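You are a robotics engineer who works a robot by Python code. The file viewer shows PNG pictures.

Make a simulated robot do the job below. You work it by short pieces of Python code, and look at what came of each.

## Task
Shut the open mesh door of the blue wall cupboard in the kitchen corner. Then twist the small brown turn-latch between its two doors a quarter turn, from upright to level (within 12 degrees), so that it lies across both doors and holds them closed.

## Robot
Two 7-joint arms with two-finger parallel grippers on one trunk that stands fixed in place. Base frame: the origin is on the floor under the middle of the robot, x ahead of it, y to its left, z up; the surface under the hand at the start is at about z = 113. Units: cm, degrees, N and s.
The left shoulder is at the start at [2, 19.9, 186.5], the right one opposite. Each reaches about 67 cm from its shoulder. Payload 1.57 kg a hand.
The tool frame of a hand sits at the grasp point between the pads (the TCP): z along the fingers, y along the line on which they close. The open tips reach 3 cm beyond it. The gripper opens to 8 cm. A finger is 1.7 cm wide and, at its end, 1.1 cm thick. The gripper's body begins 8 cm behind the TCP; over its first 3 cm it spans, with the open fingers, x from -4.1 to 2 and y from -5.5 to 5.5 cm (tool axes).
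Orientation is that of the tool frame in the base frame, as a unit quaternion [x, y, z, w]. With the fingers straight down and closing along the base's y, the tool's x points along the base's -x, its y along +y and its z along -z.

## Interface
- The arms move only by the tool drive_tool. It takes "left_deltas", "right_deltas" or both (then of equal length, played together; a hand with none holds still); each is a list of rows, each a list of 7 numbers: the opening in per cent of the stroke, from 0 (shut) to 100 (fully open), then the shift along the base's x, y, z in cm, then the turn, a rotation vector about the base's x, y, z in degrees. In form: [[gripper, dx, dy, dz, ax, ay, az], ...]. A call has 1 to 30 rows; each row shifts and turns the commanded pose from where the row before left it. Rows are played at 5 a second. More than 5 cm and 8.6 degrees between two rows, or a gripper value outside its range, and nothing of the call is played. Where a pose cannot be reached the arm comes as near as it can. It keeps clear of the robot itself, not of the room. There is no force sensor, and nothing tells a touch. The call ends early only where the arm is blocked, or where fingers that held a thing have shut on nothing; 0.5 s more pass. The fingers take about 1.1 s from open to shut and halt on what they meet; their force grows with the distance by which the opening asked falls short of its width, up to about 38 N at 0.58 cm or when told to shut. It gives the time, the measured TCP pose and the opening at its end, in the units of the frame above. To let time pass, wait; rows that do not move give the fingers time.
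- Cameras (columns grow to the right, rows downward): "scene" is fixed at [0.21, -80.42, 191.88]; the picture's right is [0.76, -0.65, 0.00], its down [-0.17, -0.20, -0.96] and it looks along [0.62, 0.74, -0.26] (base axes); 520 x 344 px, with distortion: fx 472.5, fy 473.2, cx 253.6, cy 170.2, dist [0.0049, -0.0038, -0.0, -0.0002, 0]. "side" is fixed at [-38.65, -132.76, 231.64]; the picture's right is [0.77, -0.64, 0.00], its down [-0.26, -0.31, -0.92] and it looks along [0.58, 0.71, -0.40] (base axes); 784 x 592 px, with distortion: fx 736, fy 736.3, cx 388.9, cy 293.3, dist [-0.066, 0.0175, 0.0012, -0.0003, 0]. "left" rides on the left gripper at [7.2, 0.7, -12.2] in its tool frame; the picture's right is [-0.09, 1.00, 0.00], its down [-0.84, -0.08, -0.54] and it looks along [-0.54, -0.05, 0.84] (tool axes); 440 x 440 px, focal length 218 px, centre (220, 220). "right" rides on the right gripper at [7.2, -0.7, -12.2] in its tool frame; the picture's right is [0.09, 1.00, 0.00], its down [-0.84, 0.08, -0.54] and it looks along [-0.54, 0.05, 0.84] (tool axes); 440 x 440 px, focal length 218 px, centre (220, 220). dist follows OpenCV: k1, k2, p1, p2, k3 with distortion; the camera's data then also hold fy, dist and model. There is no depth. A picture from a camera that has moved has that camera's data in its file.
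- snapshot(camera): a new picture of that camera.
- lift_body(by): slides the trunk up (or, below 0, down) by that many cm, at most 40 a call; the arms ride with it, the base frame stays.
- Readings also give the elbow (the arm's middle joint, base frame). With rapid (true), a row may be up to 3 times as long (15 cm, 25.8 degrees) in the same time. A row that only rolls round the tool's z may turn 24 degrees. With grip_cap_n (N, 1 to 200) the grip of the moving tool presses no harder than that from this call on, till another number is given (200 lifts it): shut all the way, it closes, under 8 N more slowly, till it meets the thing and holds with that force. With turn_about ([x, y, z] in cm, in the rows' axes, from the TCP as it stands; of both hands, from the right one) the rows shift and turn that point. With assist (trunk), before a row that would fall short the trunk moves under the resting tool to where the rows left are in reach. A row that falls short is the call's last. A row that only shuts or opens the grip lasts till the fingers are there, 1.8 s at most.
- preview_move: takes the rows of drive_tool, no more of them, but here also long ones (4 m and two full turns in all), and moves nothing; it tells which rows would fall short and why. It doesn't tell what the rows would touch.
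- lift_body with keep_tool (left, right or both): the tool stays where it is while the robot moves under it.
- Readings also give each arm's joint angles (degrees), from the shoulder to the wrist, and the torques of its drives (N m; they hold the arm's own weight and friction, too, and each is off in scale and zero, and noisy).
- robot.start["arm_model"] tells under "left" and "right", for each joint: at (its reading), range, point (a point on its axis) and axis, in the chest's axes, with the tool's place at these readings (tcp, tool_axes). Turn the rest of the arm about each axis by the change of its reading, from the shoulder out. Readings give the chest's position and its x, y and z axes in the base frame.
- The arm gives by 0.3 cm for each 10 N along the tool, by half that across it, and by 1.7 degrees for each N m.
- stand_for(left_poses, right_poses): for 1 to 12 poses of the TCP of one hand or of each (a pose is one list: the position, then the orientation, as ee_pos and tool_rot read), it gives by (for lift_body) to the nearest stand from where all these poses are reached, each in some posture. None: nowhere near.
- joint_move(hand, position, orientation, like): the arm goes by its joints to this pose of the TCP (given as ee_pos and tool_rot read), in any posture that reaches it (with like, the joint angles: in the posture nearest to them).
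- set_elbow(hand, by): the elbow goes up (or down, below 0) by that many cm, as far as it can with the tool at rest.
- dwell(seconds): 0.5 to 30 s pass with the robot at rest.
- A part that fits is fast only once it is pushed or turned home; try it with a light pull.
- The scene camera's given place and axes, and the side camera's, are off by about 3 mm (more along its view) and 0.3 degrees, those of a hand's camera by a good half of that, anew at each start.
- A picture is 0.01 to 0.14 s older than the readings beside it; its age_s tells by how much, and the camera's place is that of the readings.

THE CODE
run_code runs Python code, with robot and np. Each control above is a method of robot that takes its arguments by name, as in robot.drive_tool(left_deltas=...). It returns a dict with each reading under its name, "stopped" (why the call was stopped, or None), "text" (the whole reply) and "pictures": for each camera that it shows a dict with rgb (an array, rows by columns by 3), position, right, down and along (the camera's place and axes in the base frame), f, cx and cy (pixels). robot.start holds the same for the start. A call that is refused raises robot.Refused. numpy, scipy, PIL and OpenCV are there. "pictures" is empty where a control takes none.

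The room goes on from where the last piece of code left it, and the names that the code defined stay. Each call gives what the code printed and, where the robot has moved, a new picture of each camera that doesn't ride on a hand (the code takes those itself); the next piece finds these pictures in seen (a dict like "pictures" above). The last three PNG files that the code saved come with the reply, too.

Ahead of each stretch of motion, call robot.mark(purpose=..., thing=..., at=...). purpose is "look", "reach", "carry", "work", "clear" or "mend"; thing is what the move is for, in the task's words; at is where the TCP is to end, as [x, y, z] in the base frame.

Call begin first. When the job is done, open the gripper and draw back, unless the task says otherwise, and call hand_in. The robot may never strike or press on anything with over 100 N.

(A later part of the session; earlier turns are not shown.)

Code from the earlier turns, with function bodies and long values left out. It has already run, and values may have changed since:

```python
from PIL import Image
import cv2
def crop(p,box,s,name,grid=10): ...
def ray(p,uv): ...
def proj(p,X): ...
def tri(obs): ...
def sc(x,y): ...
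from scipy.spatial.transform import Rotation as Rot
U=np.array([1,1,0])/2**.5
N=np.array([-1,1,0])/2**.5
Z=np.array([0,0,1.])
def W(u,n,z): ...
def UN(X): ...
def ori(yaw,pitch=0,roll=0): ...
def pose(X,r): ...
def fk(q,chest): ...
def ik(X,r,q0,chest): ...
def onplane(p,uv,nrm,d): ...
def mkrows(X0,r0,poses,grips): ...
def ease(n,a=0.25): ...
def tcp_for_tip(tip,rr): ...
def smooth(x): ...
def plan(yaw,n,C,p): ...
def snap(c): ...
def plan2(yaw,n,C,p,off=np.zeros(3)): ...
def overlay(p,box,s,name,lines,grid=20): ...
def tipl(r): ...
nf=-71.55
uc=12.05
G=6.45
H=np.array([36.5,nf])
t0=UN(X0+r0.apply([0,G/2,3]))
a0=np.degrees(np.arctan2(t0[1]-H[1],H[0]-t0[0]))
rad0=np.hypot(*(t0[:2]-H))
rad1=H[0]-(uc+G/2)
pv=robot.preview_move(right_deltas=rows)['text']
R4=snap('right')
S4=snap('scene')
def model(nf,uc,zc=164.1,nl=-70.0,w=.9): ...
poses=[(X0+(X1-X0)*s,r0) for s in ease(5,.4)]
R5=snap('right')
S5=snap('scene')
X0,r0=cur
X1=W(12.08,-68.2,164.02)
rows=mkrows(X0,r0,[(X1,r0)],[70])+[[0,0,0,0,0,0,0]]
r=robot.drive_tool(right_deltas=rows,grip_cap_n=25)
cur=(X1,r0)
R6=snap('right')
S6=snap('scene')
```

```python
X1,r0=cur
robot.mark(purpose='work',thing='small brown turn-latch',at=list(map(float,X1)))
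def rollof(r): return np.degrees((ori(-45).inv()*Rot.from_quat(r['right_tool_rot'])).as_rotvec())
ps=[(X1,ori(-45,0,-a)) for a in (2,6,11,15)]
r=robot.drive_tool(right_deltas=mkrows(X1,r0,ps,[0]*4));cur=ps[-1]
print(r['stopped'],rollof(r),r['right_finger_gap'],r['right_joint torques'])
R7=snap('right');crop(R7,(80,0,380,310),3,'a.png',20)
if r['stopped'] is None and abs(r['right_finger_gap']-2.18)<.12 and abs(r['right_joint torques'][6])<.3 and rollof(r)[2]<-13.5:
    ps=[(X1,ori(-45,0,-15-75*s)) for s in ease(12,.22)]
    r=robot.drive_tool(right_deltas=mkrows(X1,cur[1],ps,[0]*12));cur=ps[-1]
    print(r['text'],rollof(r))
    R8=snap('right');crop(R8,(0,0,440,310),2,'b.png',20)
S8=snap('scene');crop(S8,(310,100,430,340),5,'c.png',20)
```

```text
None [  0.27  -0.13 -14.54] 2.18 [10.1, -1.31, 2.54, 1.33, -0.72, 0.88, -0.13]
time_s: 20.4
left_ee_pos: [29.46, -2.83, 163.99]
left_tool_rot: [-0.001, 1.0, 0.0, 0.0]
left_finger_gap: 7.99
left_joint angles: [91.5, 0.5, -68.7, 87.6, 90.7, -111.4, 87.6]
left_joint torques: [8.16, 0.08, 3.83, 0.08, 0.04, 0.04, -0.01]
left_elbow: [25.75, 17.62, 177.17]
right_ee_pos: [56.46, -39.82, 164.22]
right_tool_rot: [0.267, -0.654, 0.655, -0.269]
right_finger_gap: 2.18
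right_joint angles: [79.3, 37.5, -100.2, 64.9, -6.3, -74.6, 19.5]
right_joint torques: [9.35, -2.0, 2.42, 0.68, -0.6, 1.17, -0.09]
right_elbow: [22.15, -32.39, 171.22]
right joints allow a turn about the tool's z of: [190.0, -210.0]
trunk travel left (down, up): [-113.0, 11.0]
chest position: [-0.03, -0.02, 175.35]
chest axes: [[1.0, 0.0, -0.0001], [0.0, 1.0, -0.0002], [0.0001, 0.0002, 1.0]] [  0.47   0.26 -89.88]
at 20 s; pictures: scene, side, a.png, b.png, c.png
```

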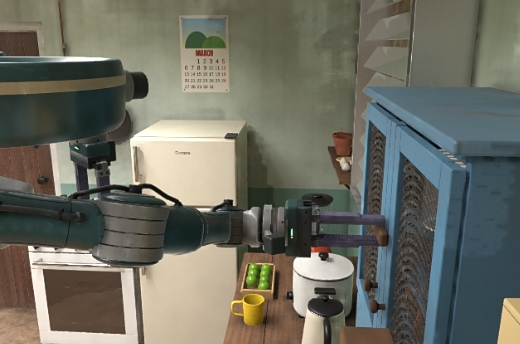

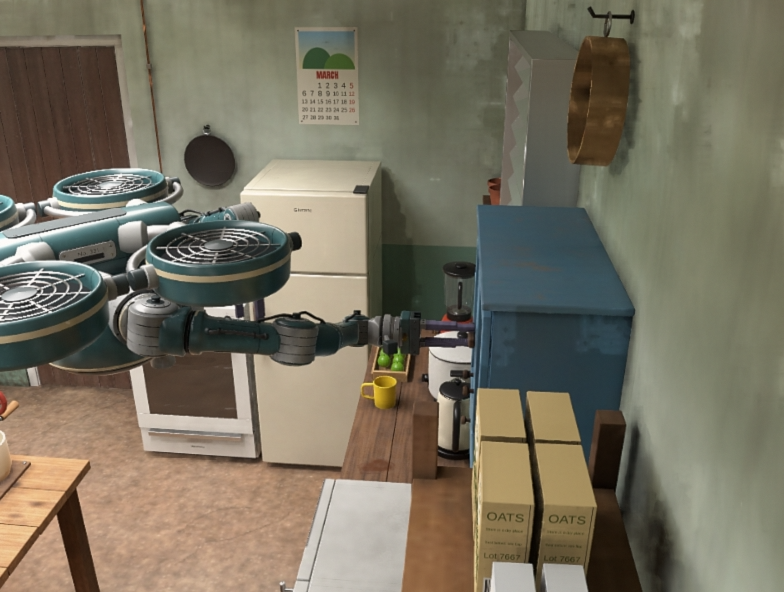

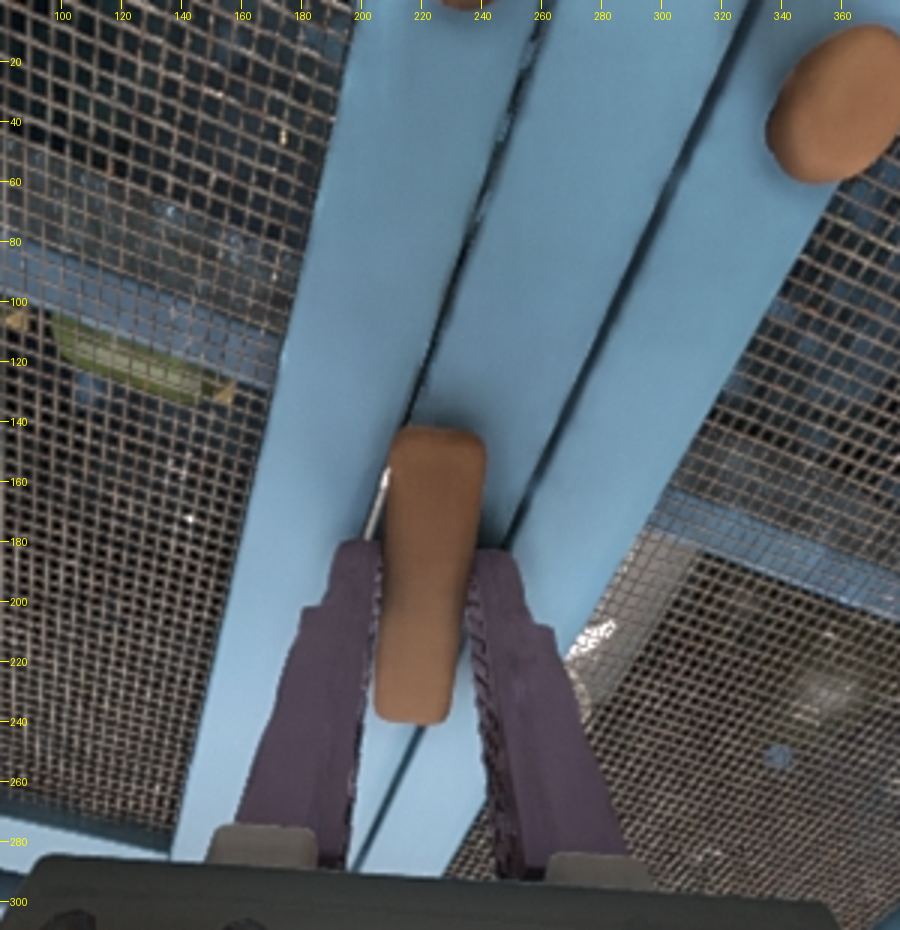

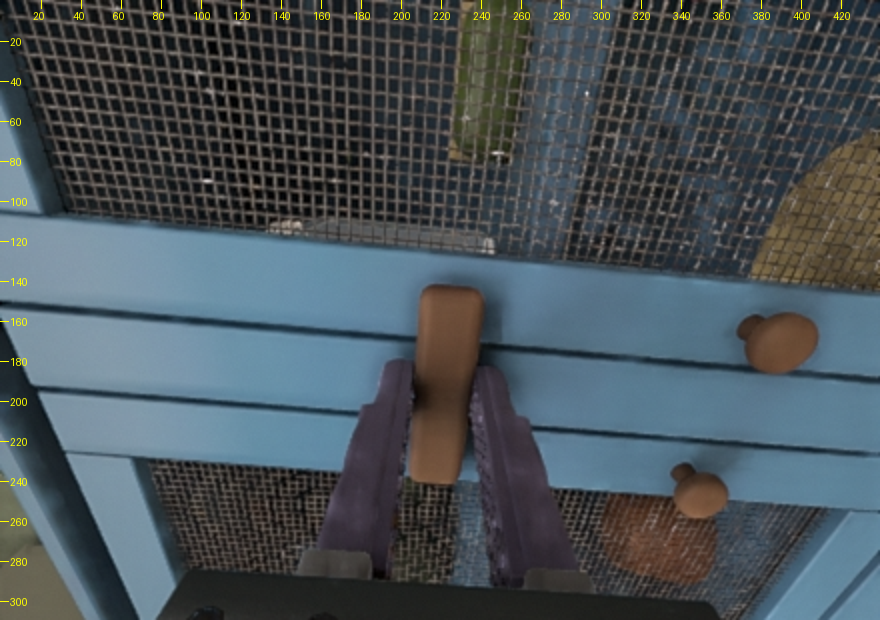

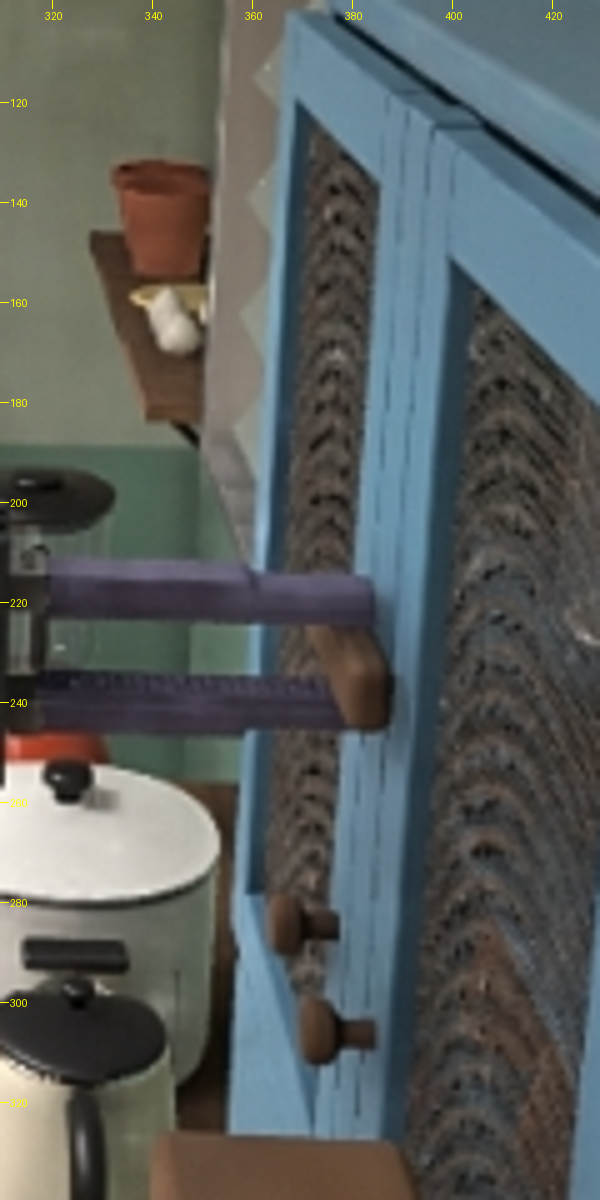

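```python
X0,r0=cur
X1=X0+10*N
rows=[[65,0,0,0,0,0,0]]+mkrows(X0,r0,[(X0+(X1-X0)*s,r0) for s in ease(8,.35)],np.linspace(65,100,9)[1:])
pv=robot.preview_move(right_deltas=rows)['text'];print(pv)
if 'every row' in pv:
    robot.mark(purpose='clear',thing='small brown turn-latch',at=list(map(float,X1)))
    r=robot.drive_tool(right_deltas=rows);print(r['text'])
R9=snap('right');S9=snap('scene')
crop(S9,(310,100,430,340),5,'c.png',20)
# rectified view of the cupboard front at the latch's face
us=np.linspace(uc+10,uc-10,600);zs=np.linspace(174,154,600)
uu,zz=np.meshgrid(us,zs);Pw=uu[...,None]*U-70.1*N+zz[...,None]*Z
m=proj(R9,Pw.reshape(-1,3)).reshape(600,600,2).astype(np.float32)
im=cv2.remap(R9['rgb'],m[...,0],m[...,1],cv2.INTER_CUBIC);Image.fromarray(im).save('a.png')
mask=((im[...,0].astype(int)-im[...,2])>25).astype(np.uint8)
n,lab,st,_=cv2.connectedComponentsWithStats(mask);k=1+np.argmax(st[1:,4])
print(cv2.minAreaRect(np.argwhere(lab==k)[:,::-1].astype(np.float32)))
crop(R9,(0,0,440,440),2,'b.png',20)
```

```text
every row is in reach
time_s: 23.1
left_ee_pos: [29.46, -2.82, 163.99]
left_tool_rot: [-0.001, 1.0, 0.0, 0.0]
left_finger_gap: 7.99
left_joint angles: [91.4, 0.5, -68.7, 87.6, 90.6, -111.4, 87.6]
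left_joint torques: [8.17, 0.38, 3.88, 0.14, 0.05, 0.02, -0.01]
left_elbow: [25.75, 17.62, 177.17]
right_ee_pos: [49.49, -32.67, 164.21]
right_tool_rot: [-0.272, 0.653, -0.652, 0.272]
right_finger_gap: 8.0
right_joint angles: [77.6, 42.1, -99.3, 96.6, -8.2, -101.1, 16.7]
right_joint torques: [7.86, -0.21, 3.66, 0.19, -0.8, -0.36, -0.03]
right_elbow: [20.83, -33.87, 170.59]
right joints allow a turn about the tool's z of: [210.0, -110.0]
trunk travel left (down, up): [-113.0, 11.0]
chest position: [-0.03, -0.02, 175.35]
chest axes: [[1.0, 0.0, 0.0], [0.0, 1.0, 0.0], [0.0, 0.0, 1.0]]
((307.5, 300.5), (63.0, 231.0), 90.0)
at 23 s; pictures: scene, side, c.png, a.png, b.png
```

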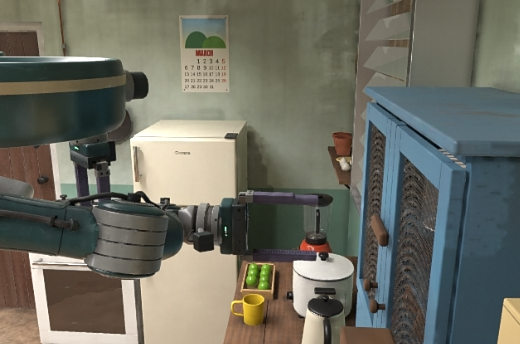

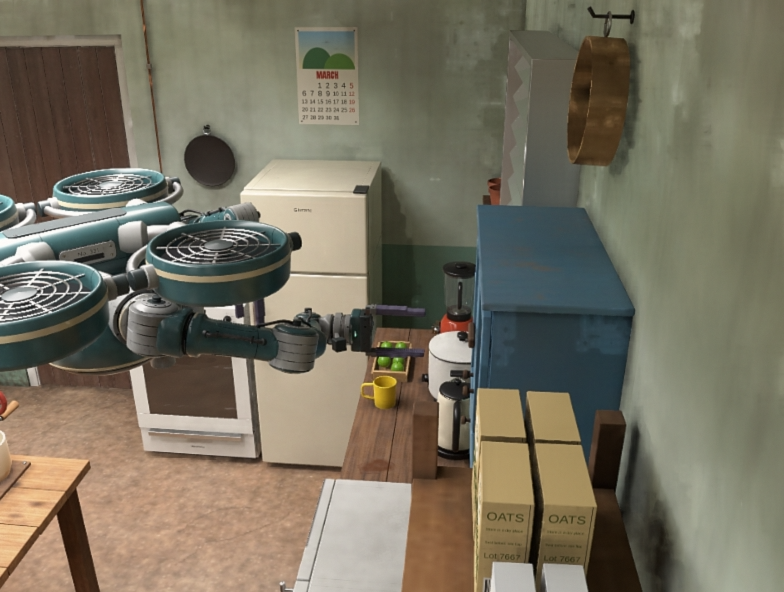

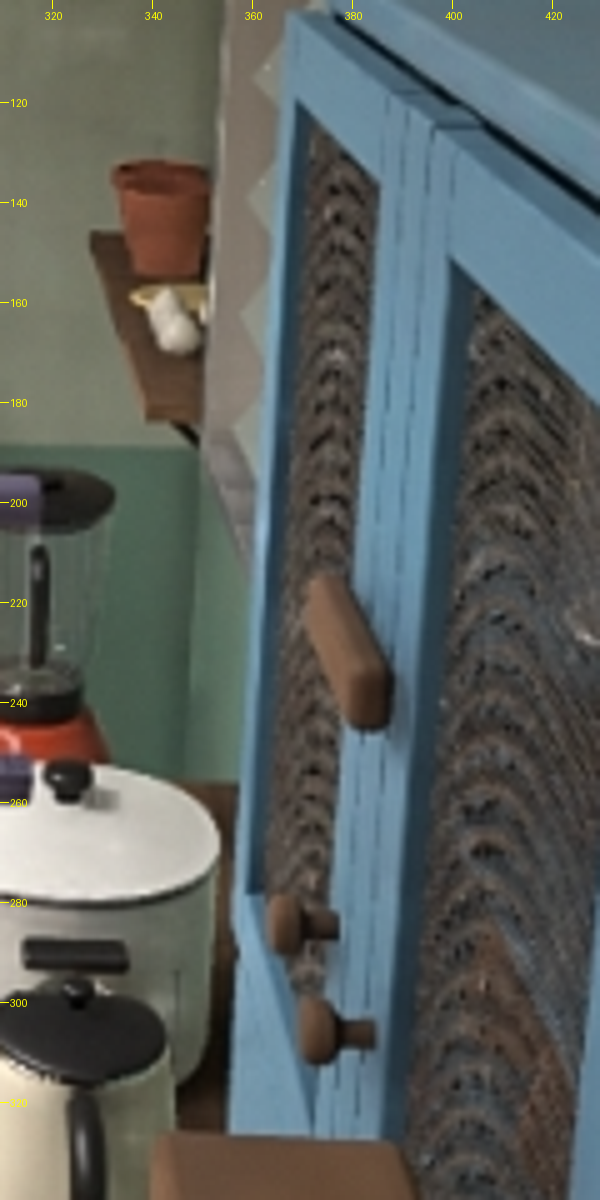

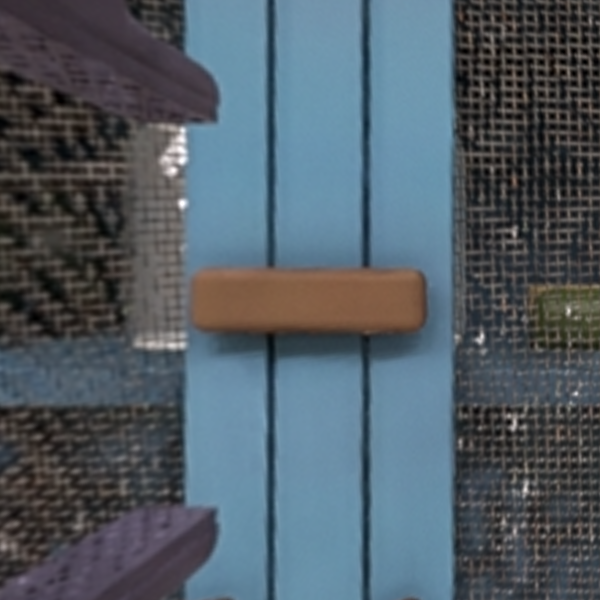

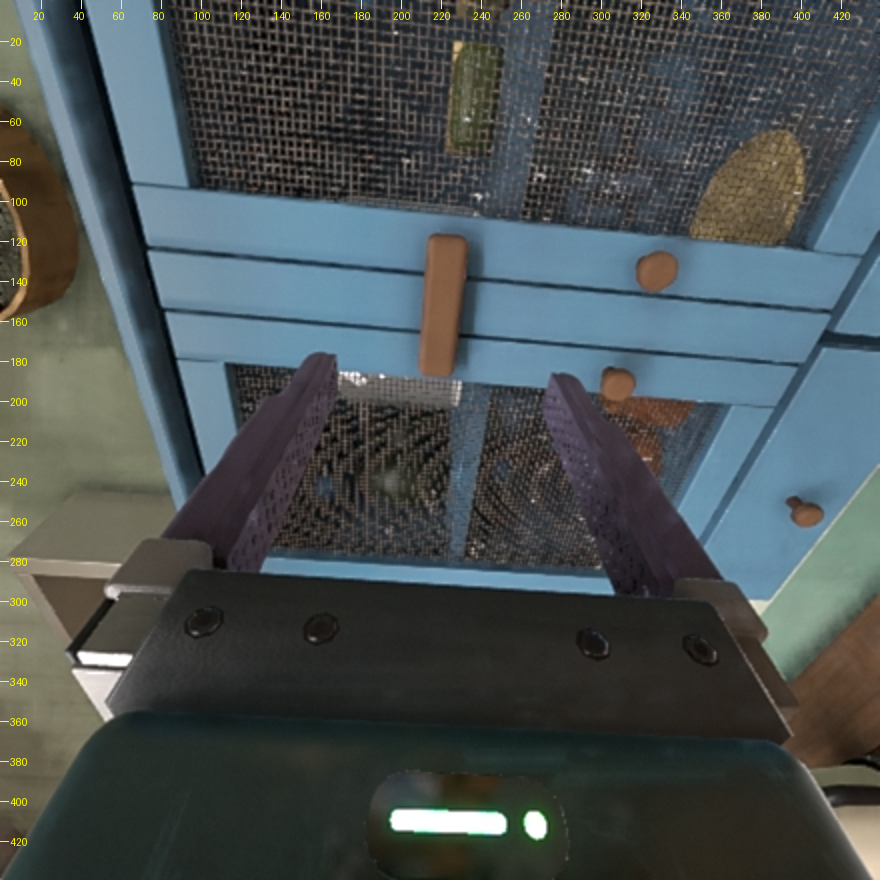

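Request:
hand_in()

```text
Handed in.
```

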